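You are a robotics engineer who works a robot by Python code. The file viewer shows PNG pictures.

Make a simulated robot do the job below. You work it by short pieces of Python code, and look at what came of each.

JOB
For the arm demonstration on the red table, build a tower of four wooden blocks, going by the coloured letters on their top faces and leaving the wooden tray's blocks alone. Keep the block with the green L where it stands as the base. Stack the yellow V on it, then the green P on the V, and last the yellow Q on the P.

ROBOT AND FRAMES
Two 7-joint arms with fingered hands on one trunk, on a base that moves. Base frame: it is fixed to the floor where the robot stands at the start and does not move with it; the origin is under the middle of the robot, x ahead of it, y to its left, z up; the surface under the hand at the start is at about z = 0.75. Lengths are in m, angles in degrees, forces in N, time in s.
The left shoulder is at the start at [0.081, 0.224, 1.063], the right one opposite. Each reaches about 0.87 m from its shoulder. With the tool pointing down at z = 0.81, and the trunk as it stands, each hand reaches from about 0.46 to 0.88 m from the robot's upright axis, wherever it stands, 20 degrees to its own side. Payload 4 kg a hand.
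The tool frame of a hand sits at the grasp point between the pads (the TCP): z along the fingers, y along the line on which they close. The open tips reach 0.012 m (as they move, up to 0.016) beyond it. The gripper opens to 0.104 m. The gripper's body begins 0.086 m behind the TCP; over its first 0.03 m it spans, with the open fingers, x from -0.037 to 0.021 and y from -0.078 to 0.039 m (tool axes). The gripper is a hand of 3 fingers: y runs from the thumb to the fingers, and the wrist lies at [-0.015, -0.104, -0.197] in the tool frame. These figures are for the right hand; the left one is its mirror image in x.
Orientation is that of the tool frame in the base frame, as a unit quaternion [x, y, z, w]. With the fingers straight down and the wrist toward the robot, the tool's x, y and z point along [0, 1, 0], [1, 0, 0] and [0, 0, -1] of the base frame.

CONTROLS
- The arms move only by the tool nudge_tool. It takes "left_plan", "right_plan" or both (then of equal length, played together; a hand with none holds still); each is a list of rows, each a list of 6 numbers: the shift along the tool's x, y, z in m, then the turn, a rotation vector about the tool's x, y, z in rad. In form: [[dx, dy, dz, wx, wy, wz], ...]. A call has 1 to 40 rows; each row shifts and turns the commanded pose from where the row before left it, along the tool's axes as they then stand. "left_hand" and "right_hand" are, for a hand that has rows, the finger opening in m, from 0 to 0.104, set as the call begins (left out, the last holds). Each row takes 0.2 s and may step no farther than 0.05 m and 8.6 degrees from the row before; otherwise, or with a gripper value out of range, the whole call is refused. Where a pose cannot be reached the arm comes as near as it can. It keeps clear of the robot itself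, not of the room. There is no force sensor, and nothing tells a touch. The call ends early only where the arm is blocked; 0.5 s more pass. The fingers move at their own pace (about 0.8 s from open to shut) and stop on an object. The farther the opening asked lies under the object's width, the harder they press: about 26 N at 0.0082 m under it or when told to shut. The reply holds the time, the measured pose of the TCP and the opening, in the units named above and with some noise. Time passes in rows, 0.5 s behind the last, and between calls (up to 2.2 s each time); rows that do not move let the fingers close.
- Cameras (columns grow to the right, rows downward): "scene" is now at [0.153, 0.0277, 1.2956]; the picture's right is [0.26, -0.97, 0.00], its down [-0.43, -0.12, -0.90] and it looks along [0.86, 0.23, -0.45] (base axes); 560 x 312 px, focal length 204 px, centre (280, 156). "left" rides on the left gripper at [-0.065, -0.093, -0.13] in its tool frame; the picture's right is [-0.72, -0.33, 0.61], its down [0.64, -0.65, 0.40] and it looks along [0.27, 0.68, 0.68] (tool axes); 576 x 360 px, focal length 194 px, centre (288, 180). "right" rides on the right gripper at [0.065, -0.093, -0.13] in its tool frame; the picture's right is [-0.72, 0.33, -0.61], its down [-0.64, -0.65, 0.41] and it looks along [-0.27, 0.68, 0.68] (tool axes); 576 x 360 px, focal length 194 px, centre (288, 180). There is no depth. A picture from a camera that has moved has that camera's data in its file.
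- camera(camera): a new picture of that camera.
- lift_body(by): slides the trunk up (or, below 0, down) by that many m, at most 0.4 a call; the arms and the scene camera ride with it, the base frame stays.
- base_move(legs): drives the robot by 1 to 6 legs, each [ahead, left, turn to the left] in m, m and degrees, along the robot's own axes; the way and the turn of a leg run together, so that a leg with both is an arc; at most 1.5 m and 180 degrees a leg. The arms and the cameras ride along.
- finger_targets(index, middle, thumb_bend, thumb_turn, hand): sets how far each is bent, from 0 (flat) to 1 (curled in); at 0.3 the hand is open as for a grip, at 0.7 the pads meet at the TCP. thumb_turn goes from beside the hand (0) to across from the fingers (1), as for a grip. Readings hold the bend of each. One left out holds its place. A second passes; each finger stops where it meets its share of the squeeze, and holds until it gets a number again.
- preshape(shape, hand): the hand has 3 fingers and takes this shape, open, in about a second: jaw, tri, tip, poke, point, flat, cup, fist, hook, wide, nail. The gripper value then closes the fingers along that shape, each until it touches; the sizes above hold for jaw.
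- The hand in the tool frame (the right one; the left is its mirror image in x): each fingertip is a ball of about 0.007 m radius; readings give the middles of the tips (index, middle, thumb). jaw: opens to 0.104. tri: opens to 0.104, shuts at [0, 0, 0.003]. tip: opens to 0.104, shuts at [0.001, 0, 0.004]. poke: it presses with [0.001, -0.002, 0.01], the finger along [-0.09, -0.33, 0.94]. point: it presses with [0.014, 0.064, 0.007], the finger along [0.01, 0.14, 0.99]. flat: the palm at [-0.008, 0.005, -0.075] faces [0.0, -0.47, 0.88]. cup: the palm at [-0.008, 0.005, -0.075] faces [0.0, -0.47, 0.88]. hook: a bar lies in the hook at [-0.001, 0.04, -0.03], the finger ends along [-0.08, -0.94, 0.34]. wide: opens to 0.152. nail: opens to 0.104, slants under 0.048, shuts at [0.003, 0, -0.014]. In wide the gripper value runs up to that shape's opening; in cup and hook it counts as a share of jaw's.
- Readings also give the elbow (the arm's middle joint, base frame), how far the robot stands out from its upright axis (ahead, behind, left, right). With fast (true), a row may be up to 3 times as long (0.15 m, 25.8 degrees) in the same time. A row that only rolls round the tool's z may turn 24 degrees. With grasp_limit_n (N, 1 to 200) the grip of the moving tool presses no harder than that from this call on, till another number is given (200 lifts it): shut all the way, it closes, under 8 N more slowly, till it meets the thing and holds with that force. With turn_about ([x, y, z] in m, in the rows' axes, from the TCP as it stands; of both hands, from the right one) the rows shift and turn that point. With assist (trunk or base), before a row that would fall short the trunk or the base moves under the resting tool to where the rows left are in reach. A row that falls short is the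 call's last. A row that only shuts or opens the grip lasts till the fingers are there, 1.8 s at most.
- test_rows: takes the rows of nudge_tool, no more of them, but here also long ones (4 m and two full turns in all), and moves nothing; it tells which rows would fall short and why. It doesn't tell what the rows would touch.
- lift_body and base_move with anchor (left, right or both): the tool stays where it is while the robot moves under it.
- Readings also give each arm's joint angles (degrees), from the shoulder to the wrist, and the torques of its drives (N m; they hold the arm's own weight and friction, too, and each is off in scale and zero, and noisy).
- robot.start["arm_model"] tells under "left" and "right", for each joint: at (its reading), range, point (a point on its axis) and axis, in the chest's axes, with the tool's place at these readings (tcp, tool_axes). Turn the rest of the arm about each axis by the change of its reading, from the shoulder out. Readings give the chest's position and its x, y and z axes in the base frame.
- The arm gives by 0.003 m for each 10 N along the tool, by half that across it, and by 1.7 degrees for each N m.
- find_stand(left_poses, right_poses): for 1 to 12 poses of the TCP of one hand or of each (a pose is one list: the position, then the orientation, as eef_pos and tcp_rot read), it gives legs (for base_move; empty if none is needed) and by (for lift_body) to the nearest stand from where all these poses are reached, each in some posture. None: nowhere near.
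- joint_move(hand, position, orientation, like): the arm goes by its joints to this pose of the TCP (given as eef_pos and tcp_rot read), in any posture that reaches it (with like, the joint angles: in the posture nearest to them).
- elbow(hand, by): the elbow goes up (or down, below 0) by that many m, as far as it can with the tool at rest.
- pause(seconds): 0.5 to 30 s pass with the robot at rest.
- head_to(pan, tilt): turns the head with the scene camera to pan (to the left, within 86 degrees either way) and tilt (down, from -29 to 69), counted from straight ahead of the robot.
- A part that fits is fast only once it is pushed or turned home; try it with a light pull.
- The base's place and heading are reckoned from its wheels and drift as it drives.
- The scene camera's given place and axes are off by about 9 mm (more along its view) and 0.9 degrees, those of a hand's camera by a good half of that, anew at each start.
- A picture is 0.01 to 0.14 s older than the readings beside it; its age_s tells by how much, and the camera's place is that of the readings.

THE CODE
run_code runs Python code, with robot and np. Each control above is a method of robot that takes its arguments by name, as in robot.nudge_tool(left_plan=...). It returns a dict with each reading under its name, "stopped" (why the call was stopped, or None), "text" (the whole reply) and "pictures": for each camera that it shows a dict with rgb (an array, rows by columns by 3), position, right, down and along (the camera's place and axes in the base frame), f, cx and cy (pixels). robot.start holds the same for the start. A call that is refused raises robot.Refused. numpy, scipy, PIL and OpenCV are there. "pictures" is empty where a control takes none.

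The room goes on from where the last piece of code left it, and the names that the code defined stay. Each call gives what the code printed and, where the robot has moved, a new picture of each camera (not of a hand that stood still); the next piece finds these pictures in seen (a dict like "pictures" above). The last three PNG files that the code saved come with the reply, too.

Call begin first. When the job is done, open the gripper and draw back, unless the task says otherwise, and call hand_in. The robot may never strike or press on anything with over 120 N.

Request:
begin()

```text
The code runs in /workdir/runs/start0.
time_s: 0.0
left_eef_pos: [0.5004, 0.3528, 1.0197]
left_tcp_rot: [0.707, 0.708, -0.001, -0.001]
left_finger_gap: 0.1037
left_shape: jaw
left_bend: [0.3, 0.3, 0.3, 0.97]
left_fingertips: [[-0.0058, 0.0591, 0.0029], [0.0118, 0.0592, 0.0041], [0.0005, -0.0587, 0.0022]]
left_joint angles: [33.0, 67.0, 10.0, 119.0, 68.3, -105.8, 31.7]
left_joint torques: [10.21, 9.99, 4.83, -0.15, -0.33, 0.45, -0.04]
left_elbow: [0.215, 0.506, 0.9911]
right_eef_pos: [0.5936, -0.1476, 0.9882]
right_tcp_rot: [0.707, 0.708, -0.001, 0.0]
right_finger_gap: 0.1035
right_shape: jaw
right_bend: [0.3, 0.3, 0.3, 0.97]
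right_fingertips: [[0.006, 0.0588, 0.0031], [-0.0102, 0.0593, 0.004], [-0.0001, -0.0597, 0.0023]]
right_joint angles: [65.5, 52.0, -34.7, 109.7, 56.0, -99.7, 55.1]
right_joint torques: [15.01, 5.71, 6.59, 0.63, -0.46, 0.42, 0.04]
right_elbow: [0.3475, -0.409, 1.0355]
trunk travel left (down, up): [-0.475, 0.465]
robot x, y, heading: [0.0035, -0.003, 0.2]
stands out: [0.669, 0.335, 0.587, 0.486]
chest position: [0.0026, -0.0, 1.0588]
chest axes: [[1.0, 0.0, -0.0025], [0.0, 1.0, -0.0008], [0.0025, 0.0008, 1.0]]
head pan, tilt: [15.0, 26.3]
at 0 s; pictures: scene, right, left
```

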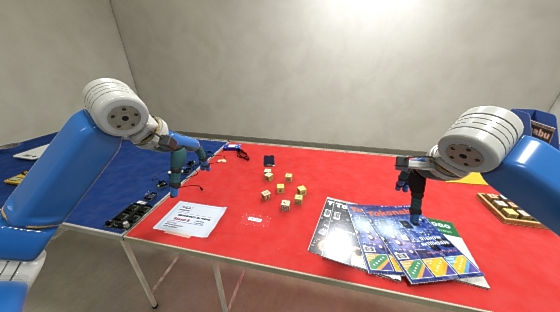

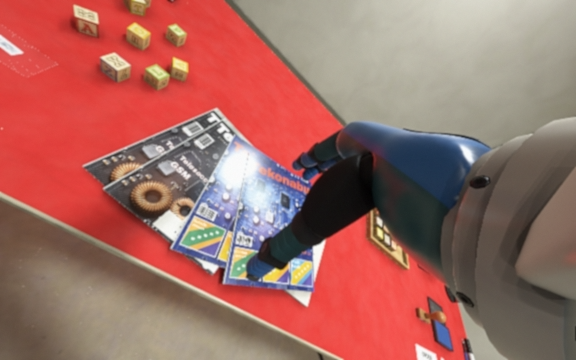

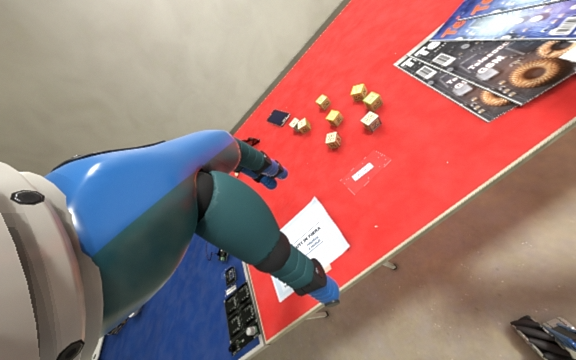

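```python
import numpy as np, cv2
from PIL import Image
from scipy.spatial.transform import Rotation as R
print(robot.start.keys())
P=robot.start['pictures']
for k,v in P.items():
    print(k,{a:(b if a!='rgb' else b.shape) for a,b in v.items()})
def ray(p,u,v):
    d=np.array(p['along'])+np.array(p['right'])*(u-p['cx'])/p['f']+np.array(p['down'])*(v-p['cy'])/p['f']
    return np.array(p['position']),d/np.linalg.norm(d)
def onz(p,u,v,z):
    o,d=ray(p,u,v); return o+d*(z-o[2])/d[2]
def proj(p,X):
    d=np.array(X)-np.array(p['position'])
    z=d@np.array(p['along'])
    return np.array([p['cx']+p['f']*(d@np.array(p['right']))/z,p['cy']+p['f']*(d@np.array(p['down']))/z])
def crop(p,x0,y0,x1,y1,s,name):
    im=Image.fromarray(np.asarray(p['rgb']).astype(np.uint8)).crop((x0,y0,x1,y1))
    im=im.resize((int((x1-x0)*s),int((y1-y0)*s)),Image.BICUBIC); im.save(name)
crop(P['scene'],230,140,350,230,8,'a.png')
crop(P['left'],260,60,420,200,6,'b.png')
crop(P['right'],40,0,220,110,6,'c.png')
for uv in [(285,205),(298,199),(302,190),(280,188),(266,195),(288,177),(268,176)]:
    print(uv,onz(P['scene'],*uv,0.765))
print(robot.start['arm_model'])
```

```text
dict_keys(['stopped', 'text', 'time_s', 'left_eef_pos', 'left_tcp_rot', 'left_finger_gap', 'left_shape', 'left_bend', 'left_fingertips', 'left_joint angles', 'left_joint torques', 'left_elbow', 'right_eef_pos', 'right_tcp_rot', 'right_finger_gap', 'right_shape', 'right_bend', 'right_fingertips', 'right_joint angles', 'right_joint torques', 'right_elbow', 'trunk travel left (down, up)', 'robot x, y, heading', 'stands out', 'chest position', 'chest axes', 'head pan, tilt', 'pictures', 'arm_model'])
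scene {'position': array([0.153 , 0.0277, 1.2956]), 'right': array([ 2.588e-01, -9.659e-01,  1.000e-04]), 'down': array([-0.4299, -0.1153, -0.8955]), 'along': array([ 0.865 ,  0.2317, -0.4451]), 'f': 204.1, 'cx': 280.0, 'cy': 156.0, 'age_s': 0.035, 'rgb': (312, 560, 3)}
right {'position': array([ 0.5012, -0.0814,  1.1188]), 'right': array([ 0.3269, -0.7189,  0.6134]), 'down': array([-0.6531, -0.641 , -0.4033]), 'along': array([ 0.6831, -0.2688, -0.6791]), 'f': 193.8, 'cx': 288.0, 'cy': 180.0, 'age_s': 0.055, 'rgb': (360, 576, 3)}
left {'position': array([0.4069, 0.2886, 1.1494]), 'right': array([-0.3299, -0.7198, -0.6107]), 'down': array([-0.6534,  0.6411, -0.4026]), 'along': array([ 0.6814,  0.2661, -0.6818]), 'f': 193.8, 'cx': 288.0, 'cy': 180.0, 'age_s': 0.028, 'rgb': (360, 576, 3)}
(285, 205) [0.77044814 0.17267645 0.765     ]
(298, 199) [0.8204841  0.13002948 0.765     ]
(302, 190) [0.8862941  0.12446712 0.765     ]
(280, 188) [0.87580801 0.22129147 0.765     ]
(266, 195) [0.81179364 0.26528454 0.765     ]
(288, 177) [0.97364974 0.20742945 0.765     ]
(268, 176) [0.95723659 0.30371735 0.765     ]
{'left': {'at': [32.95, 67.03, 10.0, 119.01, 68.25, -105.79, 31.69], 'range': [[-66.0, 170.0], [-23.0, 147.0], [-147.0, 147.0], [2.0, 144.0], [-164.0, 164.0], [-115.0, 115.0], [-172.0, 172.0]], 'point': [[0.0673, 0.1542, 0.0012], [0.0786, 0.2232, 0.0044], [0.1123, 0.3087, -0.0234], [0.2136, 0.5055, -0.0687], [0.2837, 0.4759, 0.0061], [0.3899, 0.3658, 0.1609], [0.4231, 0.3658, 0.1171]], 'axis': [[0.0007, -0.9551, -0.2962], [0.8378, -0.1611, 0.5216], [-0.3515, -0.8903, 0.2896], [0.5569, -0.4475, -0.6998], [-0.4876, 0.5058, -0.7116], [-0.4182, -0.8508, -0.3182], [-0.6047, -0.0007, 0.7964]], 'slides': [False, False, False, False, False, False, False], 'tcp': [0.495, 0.3509, -0.0359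], 'tool_axes': [[-0.0002, 1.0, 0.0007], [1.0, 0.0002, 0.0036], [0.0036, 0.0007, -1.0]]}, 'right': {'at': [65.47, 52.04, -34.71, 109.69, 56.04, -99.68, 55.1], 'range': [[-66.0, 170.0], [-23.0, 147.0], [-147.0, 147.0], [2.0, 144.0], [-164.0, 164.0], [-115.0, 115.0], [-172.0, 172.0]], 'point': [[0.0673, -0.1558, 0.0009], [0.0861, -0.2222, 0.0125], [0.1578, -0.2843, -0.0024], [0.3442, -0.4103, -0.0237], [0.4073, -0.3395, 0.0251], [0.4829, -0.1636, 0.1286], [0.5162, -0.1635, 0.0848]], 'axis': [[-0.0007, -0.9556, 0.2948], [-0.4129, -0.2682, -0.8704], [0.747, -0.6465, -0.1552], [-0.1932, -0.4344, 0.8797], [0.3473, 0.8083, 0.4754], [0.6531, -0.5723, 0.4959], [0.605, 0.0004, -0.7963]], 'slides': [False, False, False, False, False, False, False], 'tcp': [0.5881, -0.1484, -0.0682], 'tool_axes': [[-0.0002, 1.0, 0.0004], [1.0, 0.0002, 0.0039], [0.0039, 0.0004, -1.0]]}}
at 0 s; pictures: a.png, b.png, c.png
```

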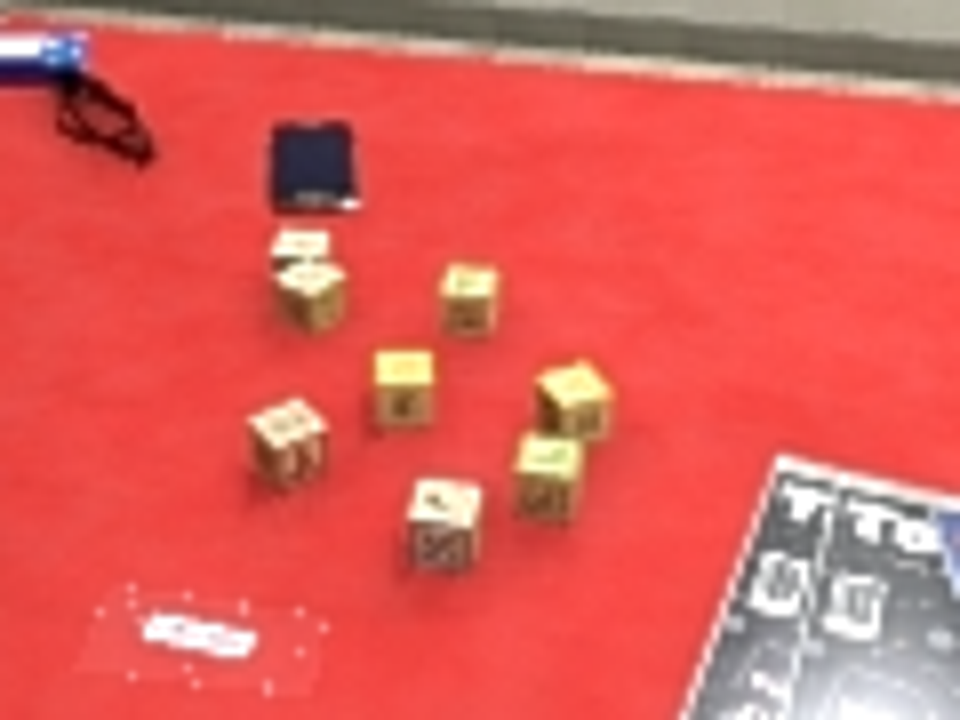

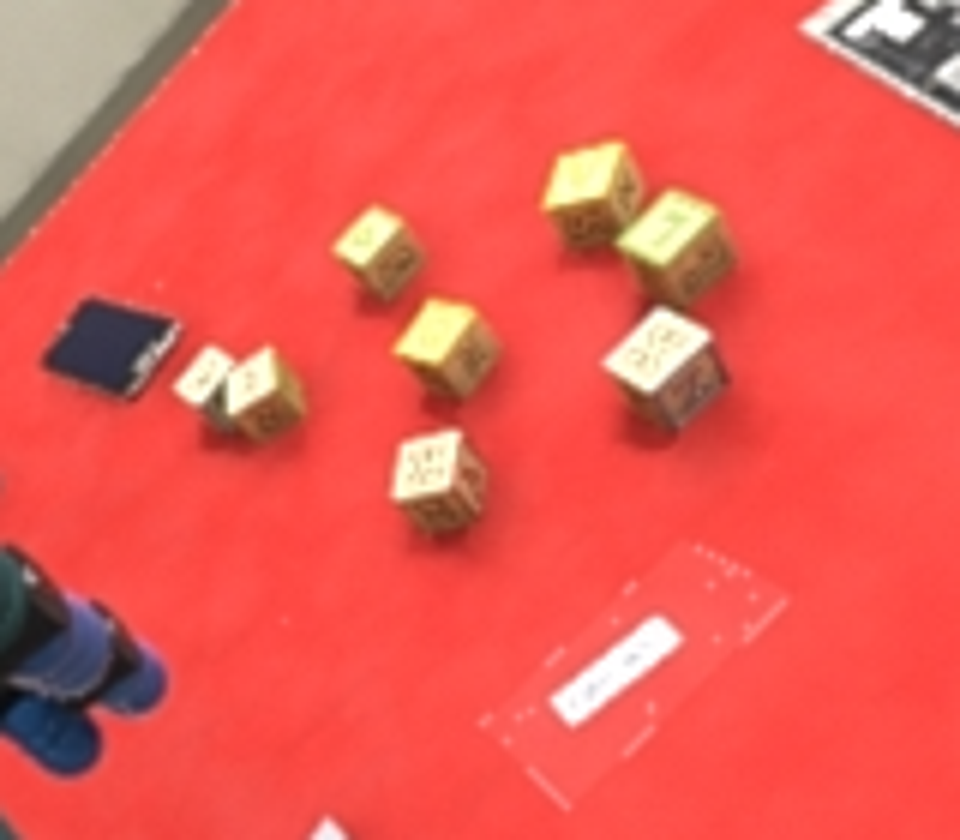

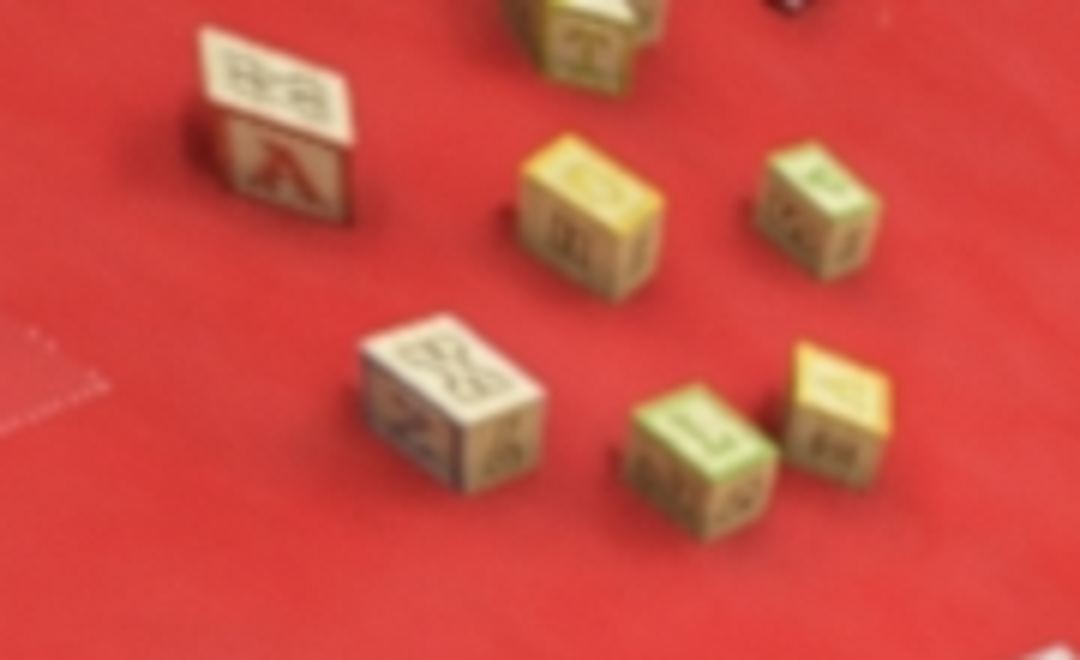

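```python
def tri(obs):
    A=np.zeros((3,3));b=np.zeros(3)
    for p,u,v in obs:
        o,d=ray(p,u,v);M=np.eye(3)-np.outer(d,d);A+=M;b+=M@o
    X=np.linalg.solve(A,b)
    return X,[np.round(proj(p,X)-[u,v],1) for p,u,v in obs]
S,L_,R_=P['scene'],P['left'],P['right']
def s(x,y):return (S,230+x/8-.5,140+y/8-.5)
def l(x,y):return (L_,260+x/6-.5,60+y/6-.5)
def r(x,y):return (R_,40+x/6-.5,y/6-.5)
for n,o in dict(L=[s(550,453),l(670,224),r(705,432)],V=[s(574,384),l(585,180),r(843,388)],Q=[s(404,367),l(432,333),r(594,184)],P=[s(470,280),l(366,238),r(822,180)],Z=[s(445,500),l(658,350),r(452,370)],A=[s(288,422),l(427,467),r(277,85)]).items():
    print(n,*tri(o))
for uv in [(125,236),(200,254),(300,274),(400,296),(230,143),(400,157)]:
    print(uv,onz(S,*uv,0.75))
crop(S,0,0,560,312,2.5,'a.png')
```

```text
L [0.80907559 0.1331089  0.7852202 ] [array([-1.3,  0.5]), array([-1.9, -3.8]), array([-1. ,  4.2])]
V [0.87317292 0.13278849 0.78265107] [array([-1.5,  0.6]), array([-1.9, -4.1]), array([-0.8,  4.2])]
Q [0.86769728 0.22499833 0.78089526] [array([-1.3,  0.5]), array([-1.5, -3.4]), array([-0.5,  3.8])]
P [0.95939632 0.21072056 0.78301427] [array([-1.5,  0.7]), array([-1.3, -3.5]), array([-0. ,  3.4])]
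Z [0.76311375 0.17512364 0.78239439] [array([-1.1,  0.6]), array([-2.3, -3.9]), array([-1.6,  4.4])]
A [0.80425122 0.26907579 0.78064017] [array([-1.1,  0.6]), array([-2.1, -3.7]), array([-1.6,  4.4])]
(125, 236) [0.49560404 0.65817856 0.75      ]
(200, 254) [0.50035327 0.37367949 0.75      ]
(300, 274) [0.51669546 0.06758766 0.75      ]
(400, 296) [ 0.52501369 -0.18619662  0.75      ]
(230, 143) [1.31844318 0.69642898 0.75      ]
(400, 157) [ 1.38526131 -0.38112541  0.75      ]
at 0 s; pictures: a.png
```

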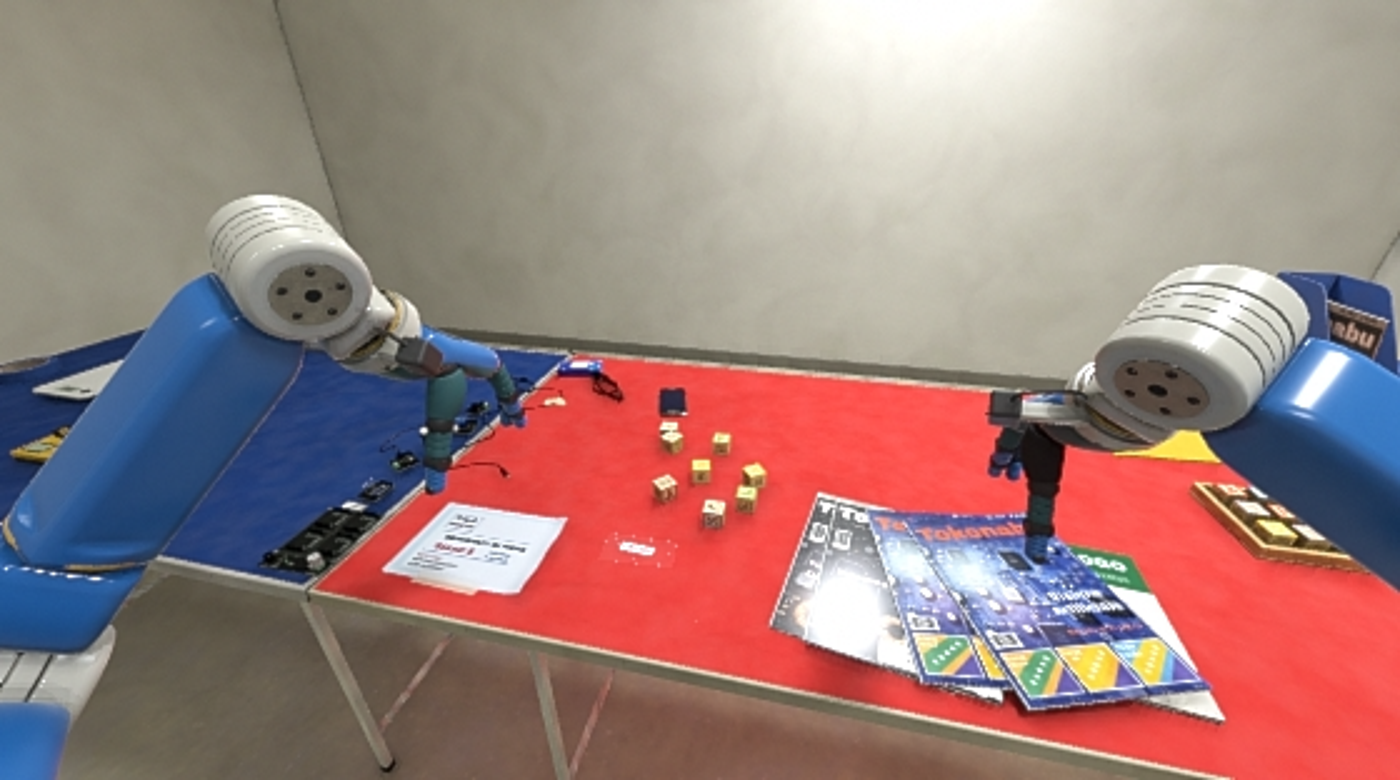

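```python
r0=robot.head_to(pan=0,tilt=69)
p=robot.camera(camera='scene')['pictures']['scene']
crop(p,0,0,560,312,2.5,'a.png')
print({a:b for a,b in p.items() if a!='rgb'})
down=[0.7071,0.7071,0,0]
print(robot.find_stand(left_poses=[[0.96,0.21,0.77]+down,[0.81,0.133,0.9]+down,[0.87,0.13,0.77]+down,[0.96,0.21,0.92]+down])['text'])
```

```text
{'position': array([1.136e-01, 1.000e-03, 1.232e+00]), 'right': array([ 9.e-04, -1.e+00,  8.e-04]), 'down': array([-0.9334, -0.0011, -0.3588]), 'along': array([ 3.588e-01, -4.000e-04, -9.334e-01]), 'f': 204.1, 'cx': 280.0, 'cy': 156.0, 'age_s': 0.026}
legs: [[0.3, 0.0, 0.0]]
by: 0.0
at 1 s; pictures: scene, a.png
```

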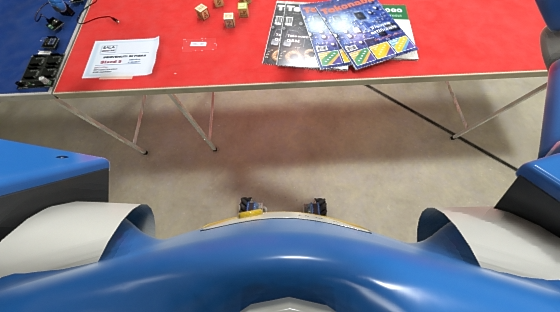

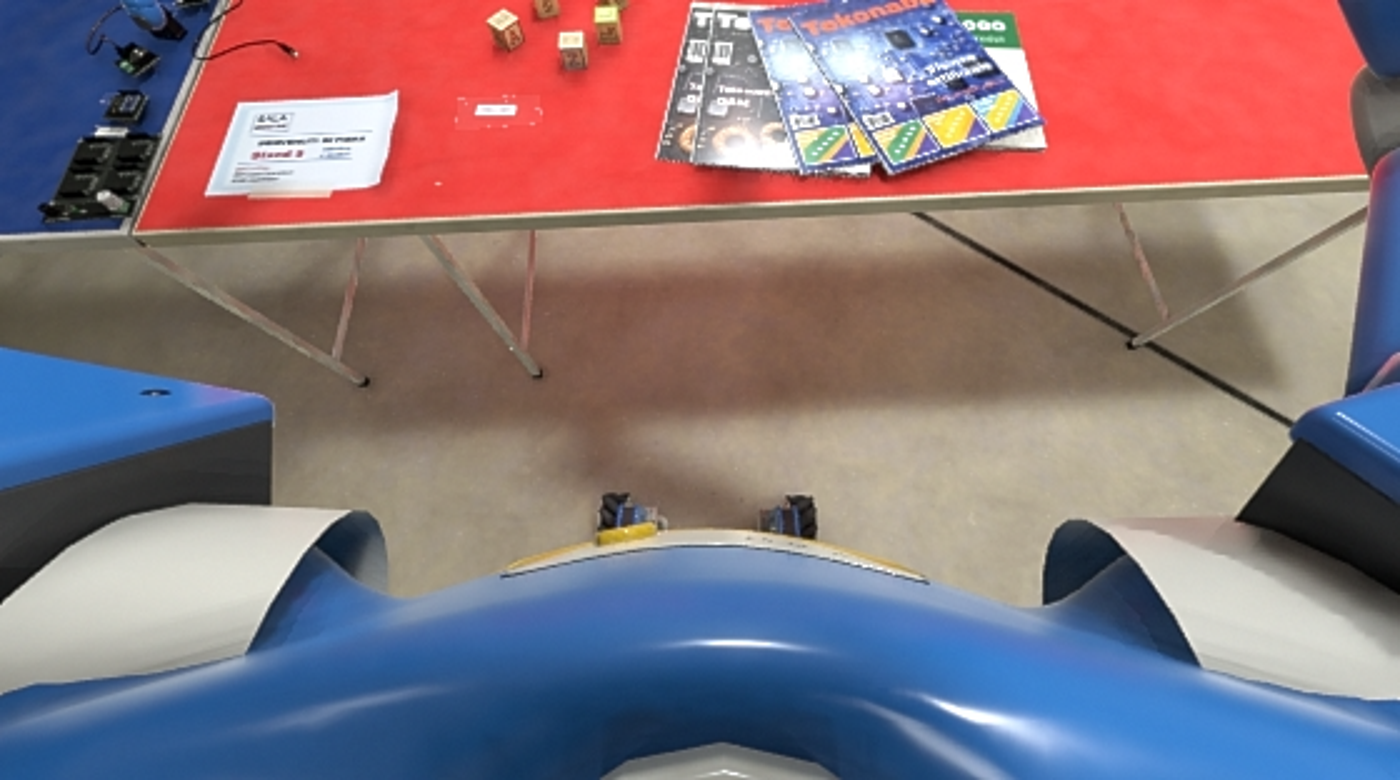

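```python
print(onz(p,215,150,0),onz(p,245,198,0.05),onz(p,320,198,0.05),onz(p,280,86,0.75))
r1=robot.base_move(legs=[[0.2,0,0]])
print(r1['text'])
r1=robot.head_to(pan=17,tilt=42)
```

```text
[0.62870164 0.42554853 0.        ] [0.3090441  0.20147657 0.05      ] [ 0.30948931 -0.22975829  0.05      ] [0.51743286 0.00098648 0.75      ]
time_s: 3.5
left_eef_pos: [0.699, 0.3488, 1.0182]
left_tcp_rot: [0.708, 0.706, -0.003, -0.001]
left_finger_gap: 0.1037
left_shape: jaw
left_bend: [0.3, 0.3, 0.3, 0.97]
left_fingertips: [[-0.0058, 0.0591, 0.0029], [0.0118, 0.0592, 0.0041], [0.0005, -0.0587, 0.0022]]
left_joint angles: [33.0, 67.0, 9.9, 118.9, 68.3, -105.8, 31.7]
left_joint torques: [10.14, 10.19, 5.18, -0.22, -0.19, 0.39, 0.05]
left_elbow: [0.4164, 0.5059, 0.9882]
right_eef_pos: [0.7916, -0.1486, 0.9846]
right_tcp_rot: [0.708, 0.706, -0.002, 0.0]
right_finger_gap: 0.1035
right_shape: jaw
right_bend: [0.3, 0.3, 0.3, 0.97]
right_fingertips: [[0.006, 0.0588, 0.0031], [-0.0102, 0.0593, 0.004], [-0.0001, -0.0597, 0.0023]]
right_joint angles: [65.6, 52.0, -34.8, 109.5, 56.0, -99.7, 55.0]
right_joint torques: [14.86, 5.82, 7.0, 1.02, -0.34, 0.33, 0.07]
right_elbow: [0.541, -0.4099, 1.0383]
trunk travel left (down, up): [-0.475, 0.465]
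robot x, y, heading: [0.1969, -0.002, 0.0]
stands out: [0.671, 0.333, 0.587, 0.486]
chest position: [0.2016, -0.0001, 1.0593]
chest axes: [[1.0, -0.0039, -0.0042], [0.0039, 1.0, -0.0007], [0.0042, 0.0007, 1.0]]
head pan, tilt: [0.0, 68.8]
at 5 s; pictures: scene, right, left
```

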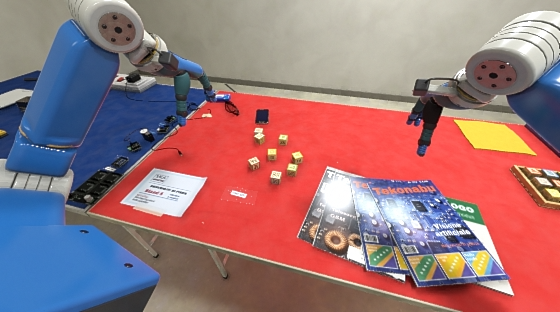

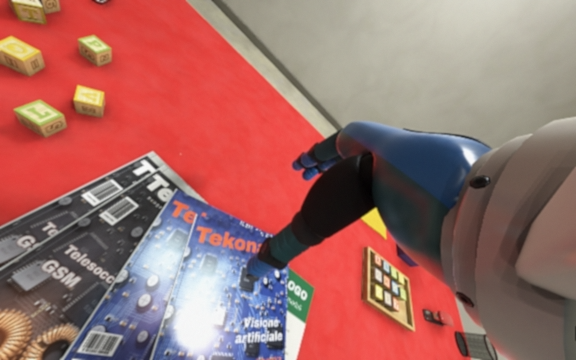

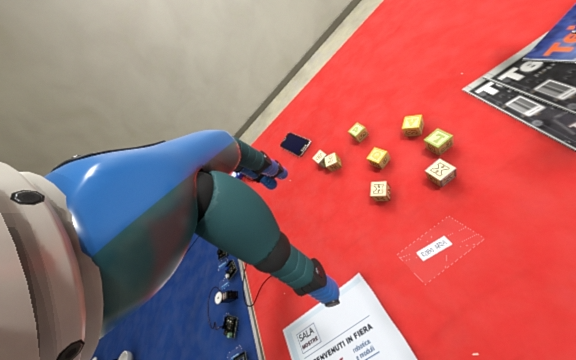

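```python
state={'r':r1}
views=[]
def pose(h='left',r=None):
    r=r or state['r']
    return np.array(r[h+'_eef_pos']),R.from_quat(r[h+'_tcp_rot'])
Rdown=R.from_matrix(np.array([[0,1,0],[1,0,0],[0,0,-1]]).T)
def Rd(yaw=0,pitch=0):
    # yaw about world z; pitch>0: fingers lean forward (tool z toward tool y)
    return R.from_euler('z',yaw,degrees=True)*Rdown*R.from_euler('x',-pitch,degrees=True)
def rows_to(p0,R0,p1,R1,step=0.03,astep=6):
    dv=(R0.inv()*R1).as_rotvec()
    n=int(max(1,np.ceil(np.linalg.norm(p1-p0)/step),np.ceil(np.degrees(np.linalg.norm(dv))/astep)))
    rows=[];Rc=R0
    for i in range(n):
        rows.append([float(x) for x in list(Rc.inv().apply((p1-p0)/n))+list(dv/n)])
        Rc=Rc*R.from_rotvec(dv/n)
    return rows
def show(r,h='left'):
    p,Q=pose(h,r); e=(Q*Rdown.inv()).as_euler('zyx',degrees=True)
    print(h,'t',r['time_s'],'pos',np.round(p,4),'ypr',np.round(e,1),'gap',r[h+'_finger_gap'],'stopped',r['stopped'])
def goto(p1,R1=None,h='left',step=0.03,astep=6,grip=None,extra=0,**kw):
    p0,R0=pose(h)
    if R1 is None:R1=R0
    rows=rows_to(p0,R0,np.array(p1,float),R1,step,astep)+[[0]*6]*extra
    a={h+'_plan':rows}
    if grip is not None:a[h+'_hand']=grip
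    r=robot.nudge_tool(**a,**kw); state['r']=r; show(r,h); return r
def test(p1,R1,h='left',via=None):
    p0,R0=pose(h); rows=[]
    for (p,Q) in (via or [])+[(p1,R1)]:
        rows+=rows_to(p0,R0,np.array(p,float),Q,0.05,8); p0,R0=np.array(p,float),Q
    print(robot.test_rows(**{h+'_plan':rows})['text'])
def cam(c='left'):
    r=robot.camera(camera=c); p=r['pictures'][c]; return p
views.append(seen['left'])
test([0.78,0.25,0.87],Rd(0))
r=goto([0.78,0.25,0.87],Rd(0))
print(r['text'])
p=cam(); views.append(p)
crop(p,260,40,520,260,4.5,'a.png')
```

```text
every row is in reach
left fingertips at the last pose, as now bent (base frame): [[0.837, 0.244, 0.869], [0.838, 0.261, 0.868], [0.72, 0.25, 0.87]]
left t 7.2 pos [0.7782 0.2493 0.8707] ypr [-0.2  0.1 -0.1] gap 0.1037 stopped None
time_s: 7.2
left_eef_pos: [0.7782, 0.2493, 0.8707]
left_tcp_rot: [0.708, 0.706, -0.001, 0.0]
left_finger_gap: 0.1037
left_shape: jaw
left_bend: [0.3, 0.3, 0.3, 0.97]
left_fingertips: [[-0.0058, 0.0591, 0.0029], [0.0118, 0.0592, 0.0041], [0.0005, -0.0587, 0.0022]]
left_joint angles: [36.2, 56.4, -20.5, 115.2, 47.3, -88.6, 42.2]
left_joint torques: [13.24, 8.22, 5.93, 1.41, -0.38, 0.42, -0.02]
left_elbow: [0.4524, 0.4655, 0.9418]
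right_eef_pos: [0.7895, -0.1502, 0.9875]
right_tcp_rot: [0.708, 0.706, -0.001, 0.0]
right_finger_gap: 0.1035
right_shape: jaw
right_bend: [0.3, 0.3, 0.3, 0.97]
right_fingertips: [[0.006, 0.0588, 0.0031], [-0.0102, 0.0593, 0.004], [-0.0001, -0.0597, 0.0023]]
right_joint angles: [65.4, 52.0, -34.8, 109.6, 55.9, -99.6, 55.1]
right_joint torques: [14.9, 5.42, 6.74, 0.84, -0.44, 0.42, 0.03]
right_elbow: [0.541, -0.4099, 1.0383]
left joints allow a turn about the tool's z of: [200.0, -130.0]
trunk travel left (down, up): [-0.475, 0.465]
robot x, y, heading: [0.1969, -0.002, 0.0]
stands out: [0.67, 0.333, 0.547, 0.486]
chest position: [0.2, -0.0003, 1.0605]
chest axes: [[1.0, -0.0039, -0.0025], [0.0039, 1.0, -0.0004], [0.0025, 0.0004, 1.0]]
head pan, tilt: [16.9, 41.9]
at 7 s; pictures: scene, left, a.png
```

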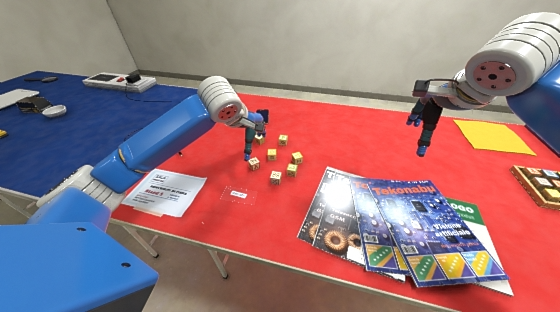

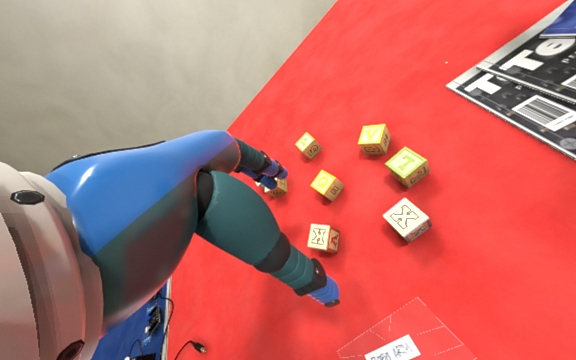

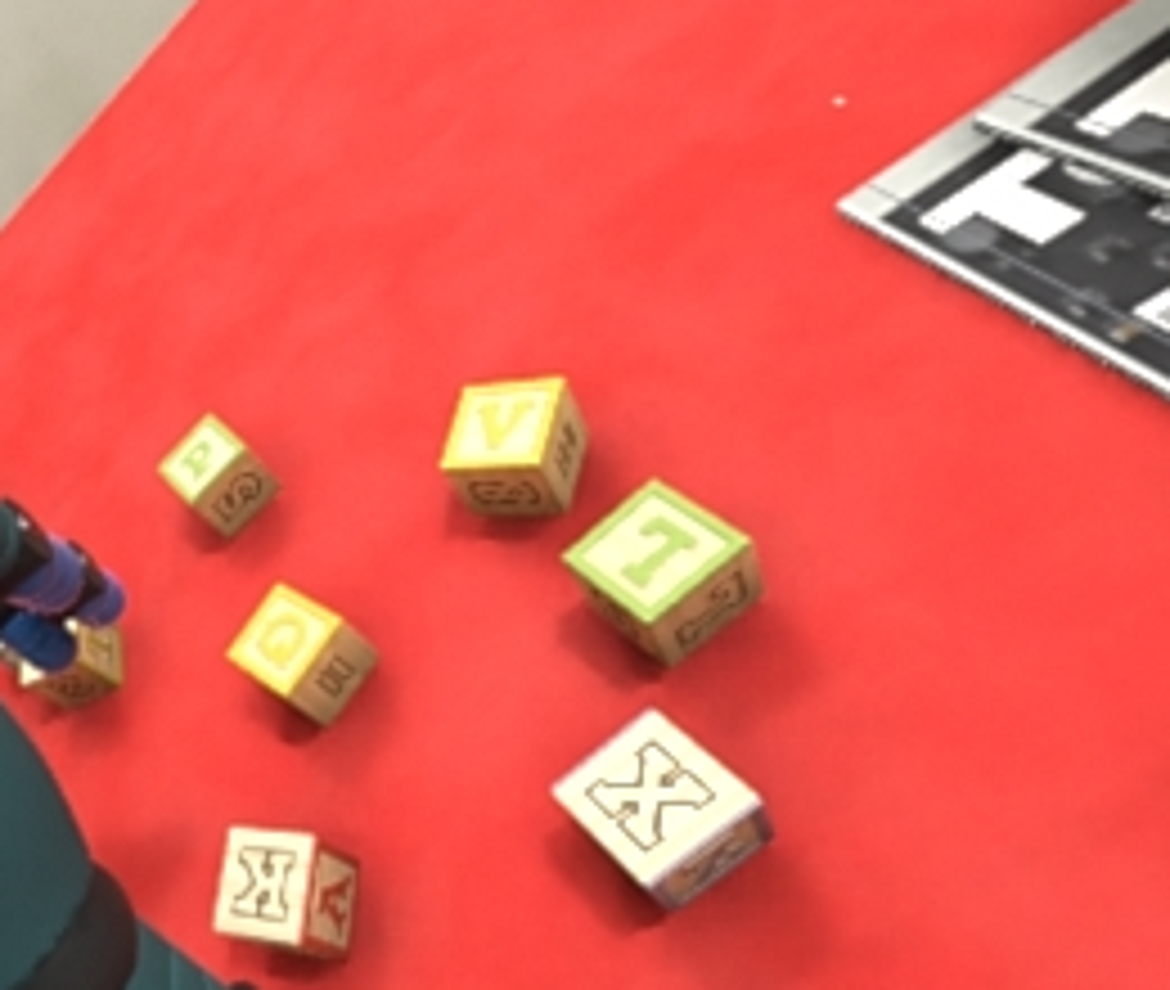

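```python
def rectify(p,x0,x1,y0,y1,z,res,name=None):
    xs=np.arange(x1,x0,-res);ys=np.arange(y1,y0,-res)
    Y,X=np.meshgrid(ys,xs)
    d=np.stack([X,Y,np.full_like(X,z)],-1)-p['position']
    zz=d@p['along'];u=p['cx']+p['f']*(d@p['right'])/zz;v=p['cy']+p['f']*(d@p['down'])/zz
    im=cv2.remap(np.asarray(p['rgb']).astype(np.uint8),(u-.5).astype(np.float32),(v-.5).astype(np.float32),cv2.INTER_CUBIC)
    if name:Image.fromarray(im).save(name)
    return im
def snap(c='left'):
    r=robot.camera(camera=c); p=dict(r['pictures'][c]); 
    if 'left_eef_pos' in r: state['r']=r
    p['tcp']=pose('left'); return p
goto([0.80,0.19,0.84],Rd(0),extra=1); v1=snap()
goto([0.88,0.20,0.84],Rd(0),extra=1); v2=snap()
goto([0.96,0.27,0.84],Rd(0),extra=1); v3=snap()
ims=[rectify(v,0.72,1.06,0.07,0.35,0.782,0.0006) for v in (v1,v2,v3)]
Image.fromarray(np.hstack(ims)).save('a.png')
Image.fromarray(np.hstack([v1['rgb'],v2['rgb']])).save('b.png')
print(robot.camera(camera='left').keys())
```

```text
left t 8.4 pos [0.7992 0.1896 0.8404] ypr [-0.2  0.2  0. ] gap 0.1037 stopped None
left t 9.5 pos [0.8812 0.2011 0.8395] ypr [ 0.3 -0.2  0.1] gap 0.1037 stopped None
left t 11.0 pos [0.9587 0.2687 0.8396] ypr [-0.2 -0.   0.2] gap 0.1037 stopped None
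dict_keys(['stopped', 'text', 'taken', 'pictures'])
at 11 s; pictures: scene, left, a.png, b.png
```

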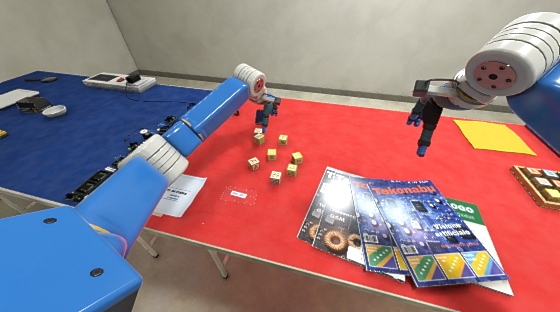

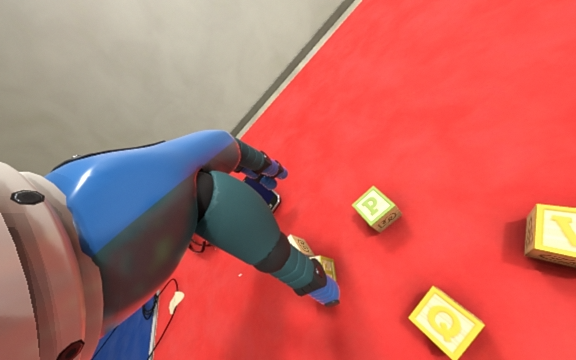

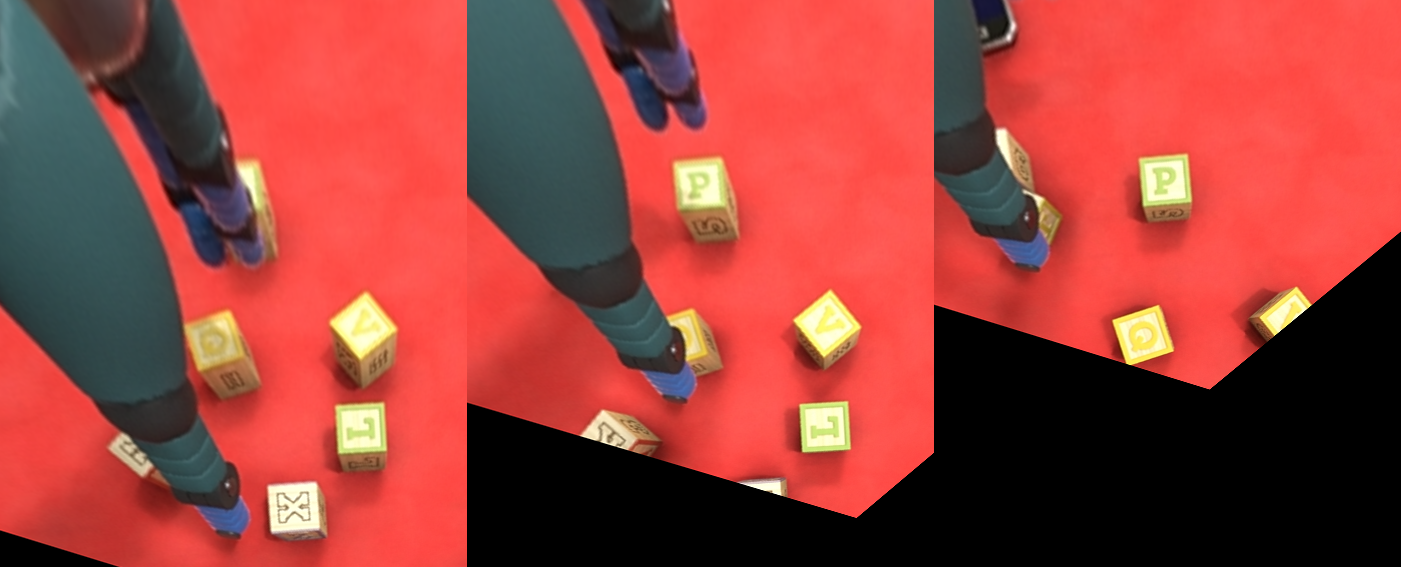

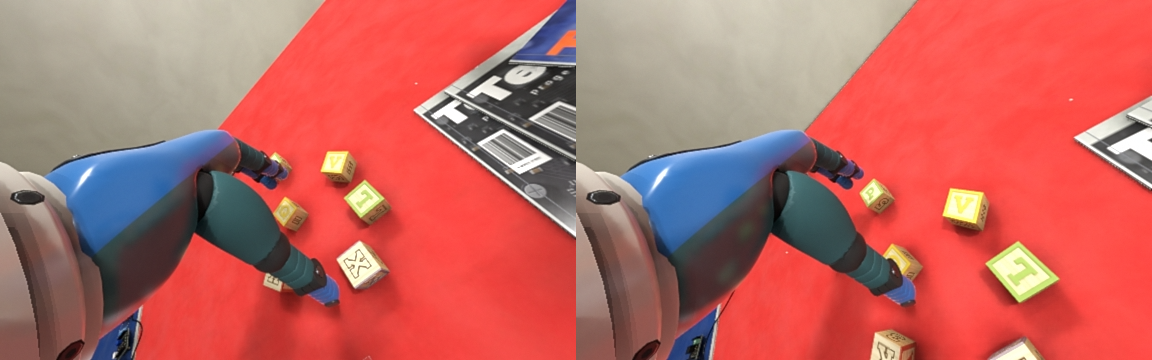

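```python
V=[v1,v2,v3]
poses=[([0.92,0.16,0.85],Rd(-50)),([0.86,0.12,0.84],Rd(-52)),([0.86,0.10,0.86],Rd(-85)),([0.84,0.2,0.85],Rd(-20,25)),([0.83,0.24,0.85],Rd(30)),([0.86,0.22,0.86],Rd(0,-12))]
test(*poses[-1],via=poses[:-1])
```

```text
every row is in reach
left fingertips at the last pose, as now bent (base frame): [[0.918, 0.215, 0.847], [0.919, 0.232, 0.845], [0.804, 0.221, 0.872]]
at 11 s; pictures: scene
```

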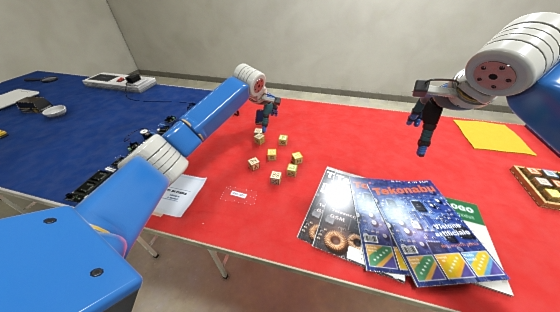

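```python
for pp,QQ in poses:
    goto(pp,QQ,extra=2); V.append(snap())
ims=[rectify(v,0.73,1.03,0.08,0.33,0.782,0.0006) for v in V[3:]]
Image.fromarray(np.vstack([np.hstack(ims[:3]),np.hstack(ims[3:])])).save('a.png')
print(state['r']['text'])
```

```text
left t 13.3 pos [0.9214 0.1608 0.8518] ypr [-49.8  -0.3  -0.1] gap 0.1037 stopped None
left t 14.6 pos [0.861  0.12   0.8407] ypr [-52.2   0.4  -0.1] gap 0.1037 stopped None
left t 16.3 pos [0.8617 0.1016 0.8591] ypr [-85.1  -0.   -0.1] gap 0.1037 stopped None
left t 19.3 pos [0.8378 0.1989 0.8509] ypr [-22.  -23.3  -9.1] gap 0.1037 stopped None
left t 21.8 pos [0.8294 0.2409 0.8518] ypr [30.4  0.1  0.2] gap 0.1037 stopped None
left t 23.5 pos [0.8606 0.2194 0.8576] ypr [-0.1 12.   0.2] gap 0.1037 stopped None
time_s: 23.5
left_eef_pos: [0.8606, 0.2194, 0.8576]
left_tcp_rot: [0.704, 0.703, -0.073, -0.075]
left_finger_gap: 0.1037
left_shape: jaw
left_bend: [0.3, 0.3, 0.3, 0.97]
left_fingertips: [[-0.0058, 0.0591, 0.0029], [0.0118, 0.0592, 0.0041], [0.0005, -0.0587, 0.0022]]
left_joint angles: [49.5, 31.2, -13.0, 84.9, 33.8, -101.2, 22.7]
left_joint torques: [16.24, 5.95, 3.82, 4.14, -0.2, 0.42, -0.01]
left_elbow: [0.5405, 0.3401, 0.9152]
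right_eef_pos: [0.7899, -0.1498, 0.9868]
right_tcp_rot: [0.708, 0.706, -0.001, 0.0]
right_finger_gap: 0.1035
right_shape: jaw
right_bend: [0.3, 0.3, 0.3, 0.97]
right_fingertips: [[0.006, 0.0588, 0.0031], [-0.0102, 0.0593, 0.004], [-0.0001, -0.0597, 0.0023]]
right_joint angles: [65.7, 52.0, -34.7, 109.6, 56.2, -99.9, 55.0]
right_joint torques: [14.98, 6.02, 6.75, 0.68, -0.41, 0.41, 0.04]
right_elbow: [0.5443, -0.4119, 1.0331]
left joints allow a turn about the tool's z of: [90.0, -110.0]
trunk travel left (down, up): [-0.475, 0.465]
robot x, y, heading: [0.1969, -0.002, 0.0]
stands out: [0.746, 0.333, 0.42, 0.487]
chest position: [0.1999, -0.0018, 1.057]
chest axes: [[1.0, -0.0038, -0.0032], [0.0038, 1.0, 0.0001], [0.0032, -0.0001, 1.0]]
head pan, tilt: [16.9, 41.9]
at 24 s; pictures: scene, left, a.png
```

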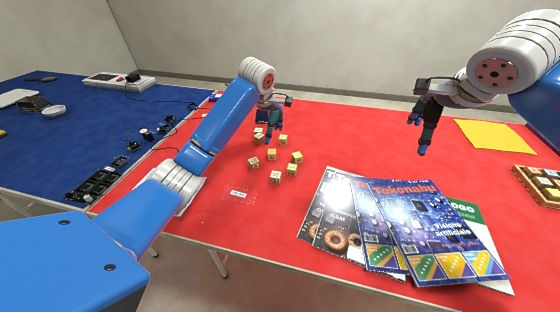

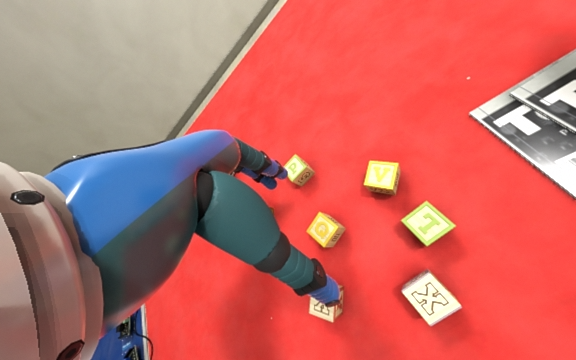

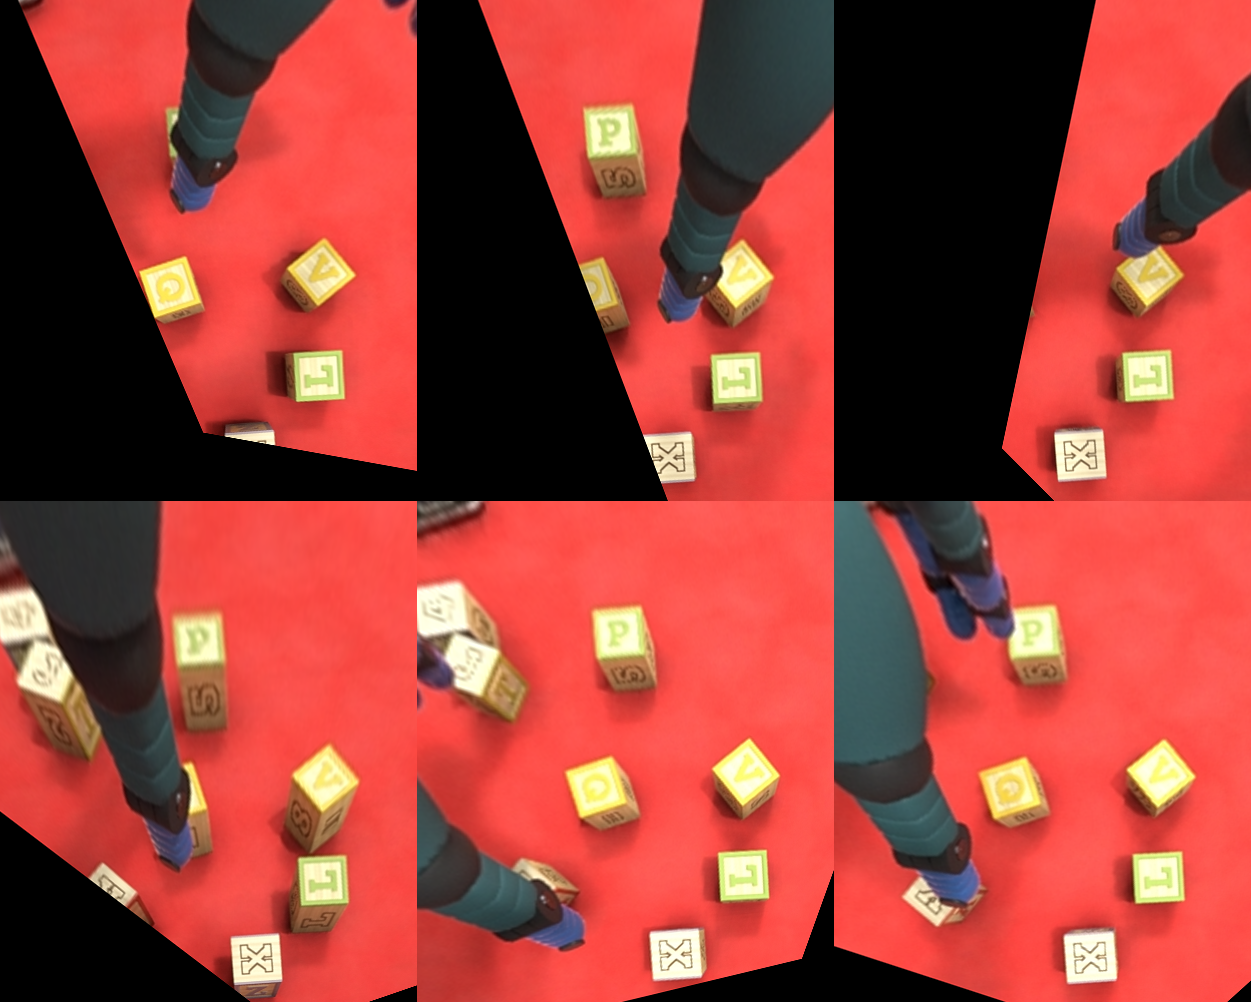

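```python
from scipy.optimize import least_squares
from scipy.ndimage import map_coordinates, binary_dilation, gaussian_filter
def redmask(im):
    im=np.asarray(im).astype(float); return (im[...,0]>1.8*im[...,1])&(im[...,0]>120)
anyred=np.any([redmask(v['rgb']) for v in V],0)
hm=np.zeros((360,576),bool); hm[120:,:345]=~anyred[120:,:345]
hm=binary_dilation(hm,iterations=4)
def corr(p,c):
    M=np.array([p['right'],p['down'],p['along']]).T
    M=R.from_matrix(M).as_matrix()
    M2=M@R.from_rotvec(c[3:6]).as_matrix()
    q=dict(p); q['position']=p['position']+M@c[:3]; q['right'],q['down'],q['along']=M2.T
    if len(c)>6:q['f']=p['f']*(1+c[6])
    return q
def projN(p,X):
    d=np.atleast_2d(X)-p['position'];z=d@p['along']
    return np.stack([p['cx']+p['f']*(d@p['right'])/z,p['cy']+p['f']*(d@p['down'])/z],-1)
def corners(b,z,s):
    a=np.radians(b[2]);ex=np.array([np.cos(a),np.sin(a),0]);ey=np.array([-np.sin(a),np.cos(a),0])
    c=np.array([b[0],b[1],z])
    return np.array([c+s/2*(i*ex+j*ey) for i,j in [(1,1),(-1,1),(-1,-1),(1,-1)]])
def edgepts(p,C,rng,mask=None,thr=12,ch=1):
    G=np.asarray(p['rgb']).astype(float)[...,ch]
    uv=projN(p,C);cen=uv.mean(0);out=[]
    for k in range(4):
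        a,b=uv[k],uv[(k+1)%4];t=(b-a)/np.linalg.norm(b-a);n=np.array([t[1],-t[0]])
        if n@(a-cen)<0:n=-n
        for f in np.linspace(.2,.8,6):
            q=a+f*(b-a)
            if not(6<q[0]<G.shape[1]-6 and 6<q[1]<G.shape[0]-6):continue
            ss=np.arange(-rng,rng+.01,.1)
            pts=q+ss[:,None]*n-.5
            if mask is not None and mask[np.clip(pts[:,1].round().astype(int),0,359),np.clip(pts[:,0].round().astype(int),0,575)].any():continue
            g=(map_coordinates(G,(pts-.6*n)[:,::-1].T,order=3,mode='nearest')-map_coordinates(G,(pts+.6*n)[:,::-1].T,order=3,mode='nearest'))
            i=np.argmax(g)
            if g[i]>thr and 0<i<len(ss)-1: out.append((k,q+ss[i]*n))
    return out
B0=dict(L=[0.804,0.137,2],V=[0.864,0.135,38],Q=[0.858,0.225,15],P=[0.951,0.212,2],X=[0.757,0.178,1])
names=list(B0)
# params: cam 6, z, s, blocks, per-view pose noise
x=np.r_[np.zeros(6),0.782,0.030,np.ravel([B0[n] for n in names]),np.zeros(6*len(V))]
nb=8+3*len(names)
def res(x,obs):
    out=[]
    cams=[corr(v,x[:6]+x[nb+6*i:nb+6*i+6]) for i,v in enumerate(V)]
    for (i,j),(ks,qs) in obs.items():
        uv=projN(cams[i],corners(x[8+3*j:11+3*j],x[6],x[7]))
        a=uv[ks];b=uv[(ks+1)%4];t=(b-a)/np.linalg.norm(b-a,axis=1)[:,None]
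        out.append(((qs-a)[:,0]*t[:,1]-(qs-a)[:,1]*t[:,0])/0.5)
    out.append(x[:3]/0.004);out.append(x[3:6]/0.008)
    out.append((x[nb:].reshape(-1,6)/np.array([.0004]*3+[.0015]*3)).ravel())
    return np.concatenate(out)
for rng in (4,2.5,1.5,1.5):
    obs={}
    for i,v in enumerate(V):
        cv=corr(v,x[:6]+x[nb+6*i:nb+6*i+6])
        for j in range(len(names)):
            e=edgepts(cv,corners(x[8+3*j:11+3*j],x[6],x[7]),rng,hm)
            if len(e)>5:obs[i,j]=(np.array([k for k,q in e]),np.array([q for k,q in e]))
    sol=least_squares(res,x,args=(obs,),loss='soft_l1',x_scale='jac');x=sol.x
    print(rng,len(sol.fun),np.median(abs(sol.fun))*.5,np.round(x[:8],4))
print(x[8:nb].reshape(-1,3).round(4)); print(x[nb:].reshape(-1,6).round(4))
cov=np.linalg.inv(sol.jac.T@sol.jac);print(np.sqrt(np.diag(cov))[:nb].round(4))
CC=x[:6].copy();ZT=x[6];SZ=x[7];B={n:x[8+3*j:11+3*j].copy() for j,n in enumerate(names)}
def draw(p,boxes,x0,y0,x1,y1,s,name=None,pts=[]):
    im=np.array(Image.fromarray(np.asarray(p['rgb']).astype(np.uint8)).crop((x0,y0,x1,y1)).resize((int((x1-x0)*s),int((y1-y0)*s)),Image.BICUBIC))
    for b,z in boxes:
        T=(projN(p,corners(b,z,SZ))-[x0,y0])*s;U=(projN(p,corners(b,z-SZ,SZ))-[x0,y0])*s
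        for k in range(4):
            for a_,b_,col in((T[k],T[(k+1)%4],(0,0,255)),(U[k],U[(k+1)%4],(0,255,255)),(T[k],U[k],(0,255,255))):
                cv2.line(im,tuple(np.round(a_).astype(int).tolist()),tuple(np.round(b_).astype(int).tolist()),col,1,cv2.LINE_AA)
    for X in pts:
        cv2.circle(im,tuple(np.round((projN(p,X)[0]-[x0,y0])*s).astype(int).tolist()),4,(0,255,0),-1)
    if name:Image.fromarray(im).save(name)
    return im
def tips(r,h='left'):
    p,Q=pose(h,r);return [p+Q.apply(t) for t in r[h+'_fingertips']]
draw(corr(V[-1],CC),[(B[n],ZT) for n in names],240,130,480,340,5,'a.png',tips(state['r']))
draw(corr(V[6],CC),[(B[n],ZT) for n in names],240,130,540,360,4,'b.png')
```

```text
4 757 0.1731517716293478 [-1.800e-03 -4.000e-04  6.000e-04 -1.000e-04 -1.010e-02 -5.600e-03
  7.811e-01  2.970e-02]
2.5 827 0.14886336327207417 [-3.100e-03  1.000e-04  6.000e-04  3.800e-03 -5.400e-03 -5.600e-03
  7.812e-01  2.970e-02]
1.5 841 0.13351368553728804 [-3.700e-03  3.000e-04  8.000e-04  4.800e-03 -4.700e-03 -5.700e-03
  7.815e-01  2.970e-02]
1.5 851 0.11423623918256887 [-3.700e-03  3.000e-04  8.000e-04  4.900e-03 -4.600e-03 -5.700e-03
  7.815e-01  2.970e-02]
[[ 0.8081  0.1376  3.2481]
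 [ 0.8711  0.1364 39.3276]
 [ 0.8618  0.2277 18.1545]
 [ 0.9568  0.2144  4.8276]
 [ 0.7595  0.1787  4.224 ]]
[[-0.0007  0.0003 -0.0005 -0.0013 -0.0022  0.0004]
 [-0.0001 -0.0006 -0.0001  0.0019  0.0005  0.0004]
 [-0.0002  0.     -0.0001 -0.0003 -0.0007 -0.0003]
 [ 0.0004  0.0001 -0.0001 -0.0002  0.0016  0.0004]
 [ 0.0004  0.0003  0.0008 -0.0005  0.     -0.0005]
 [-0.0002 -0.0003  0.0001  0.0012 -0.001   0.0001]
 [-0.0001  0.0005  0.0002 -0.0004 -0.0001  0.001 ]
 [ 0.     -0.0006 -0.0003  0.0005  0.0007 -0.0009]
 [ 0.0004 -0.      0.0002 -0.0001  0.0005 -0.0007]]
[1.000e-03 7.000e-04 1.000e-03 2.700e-03 2.300e-03 2.500e-03 1.200e-03
 1.000e-04 4.000e-04 4.000e-04 3.422e-01 5.000e-04 5.000e-04 3.997e-01
 5.000e-04 5.000e-04 4.769e-01 8.000e-04 7.000e-04 6.558e-01 4.000e-04
 4.000e-04 3.316e-01]
at 24 s; pictures: a.png, b.png
```

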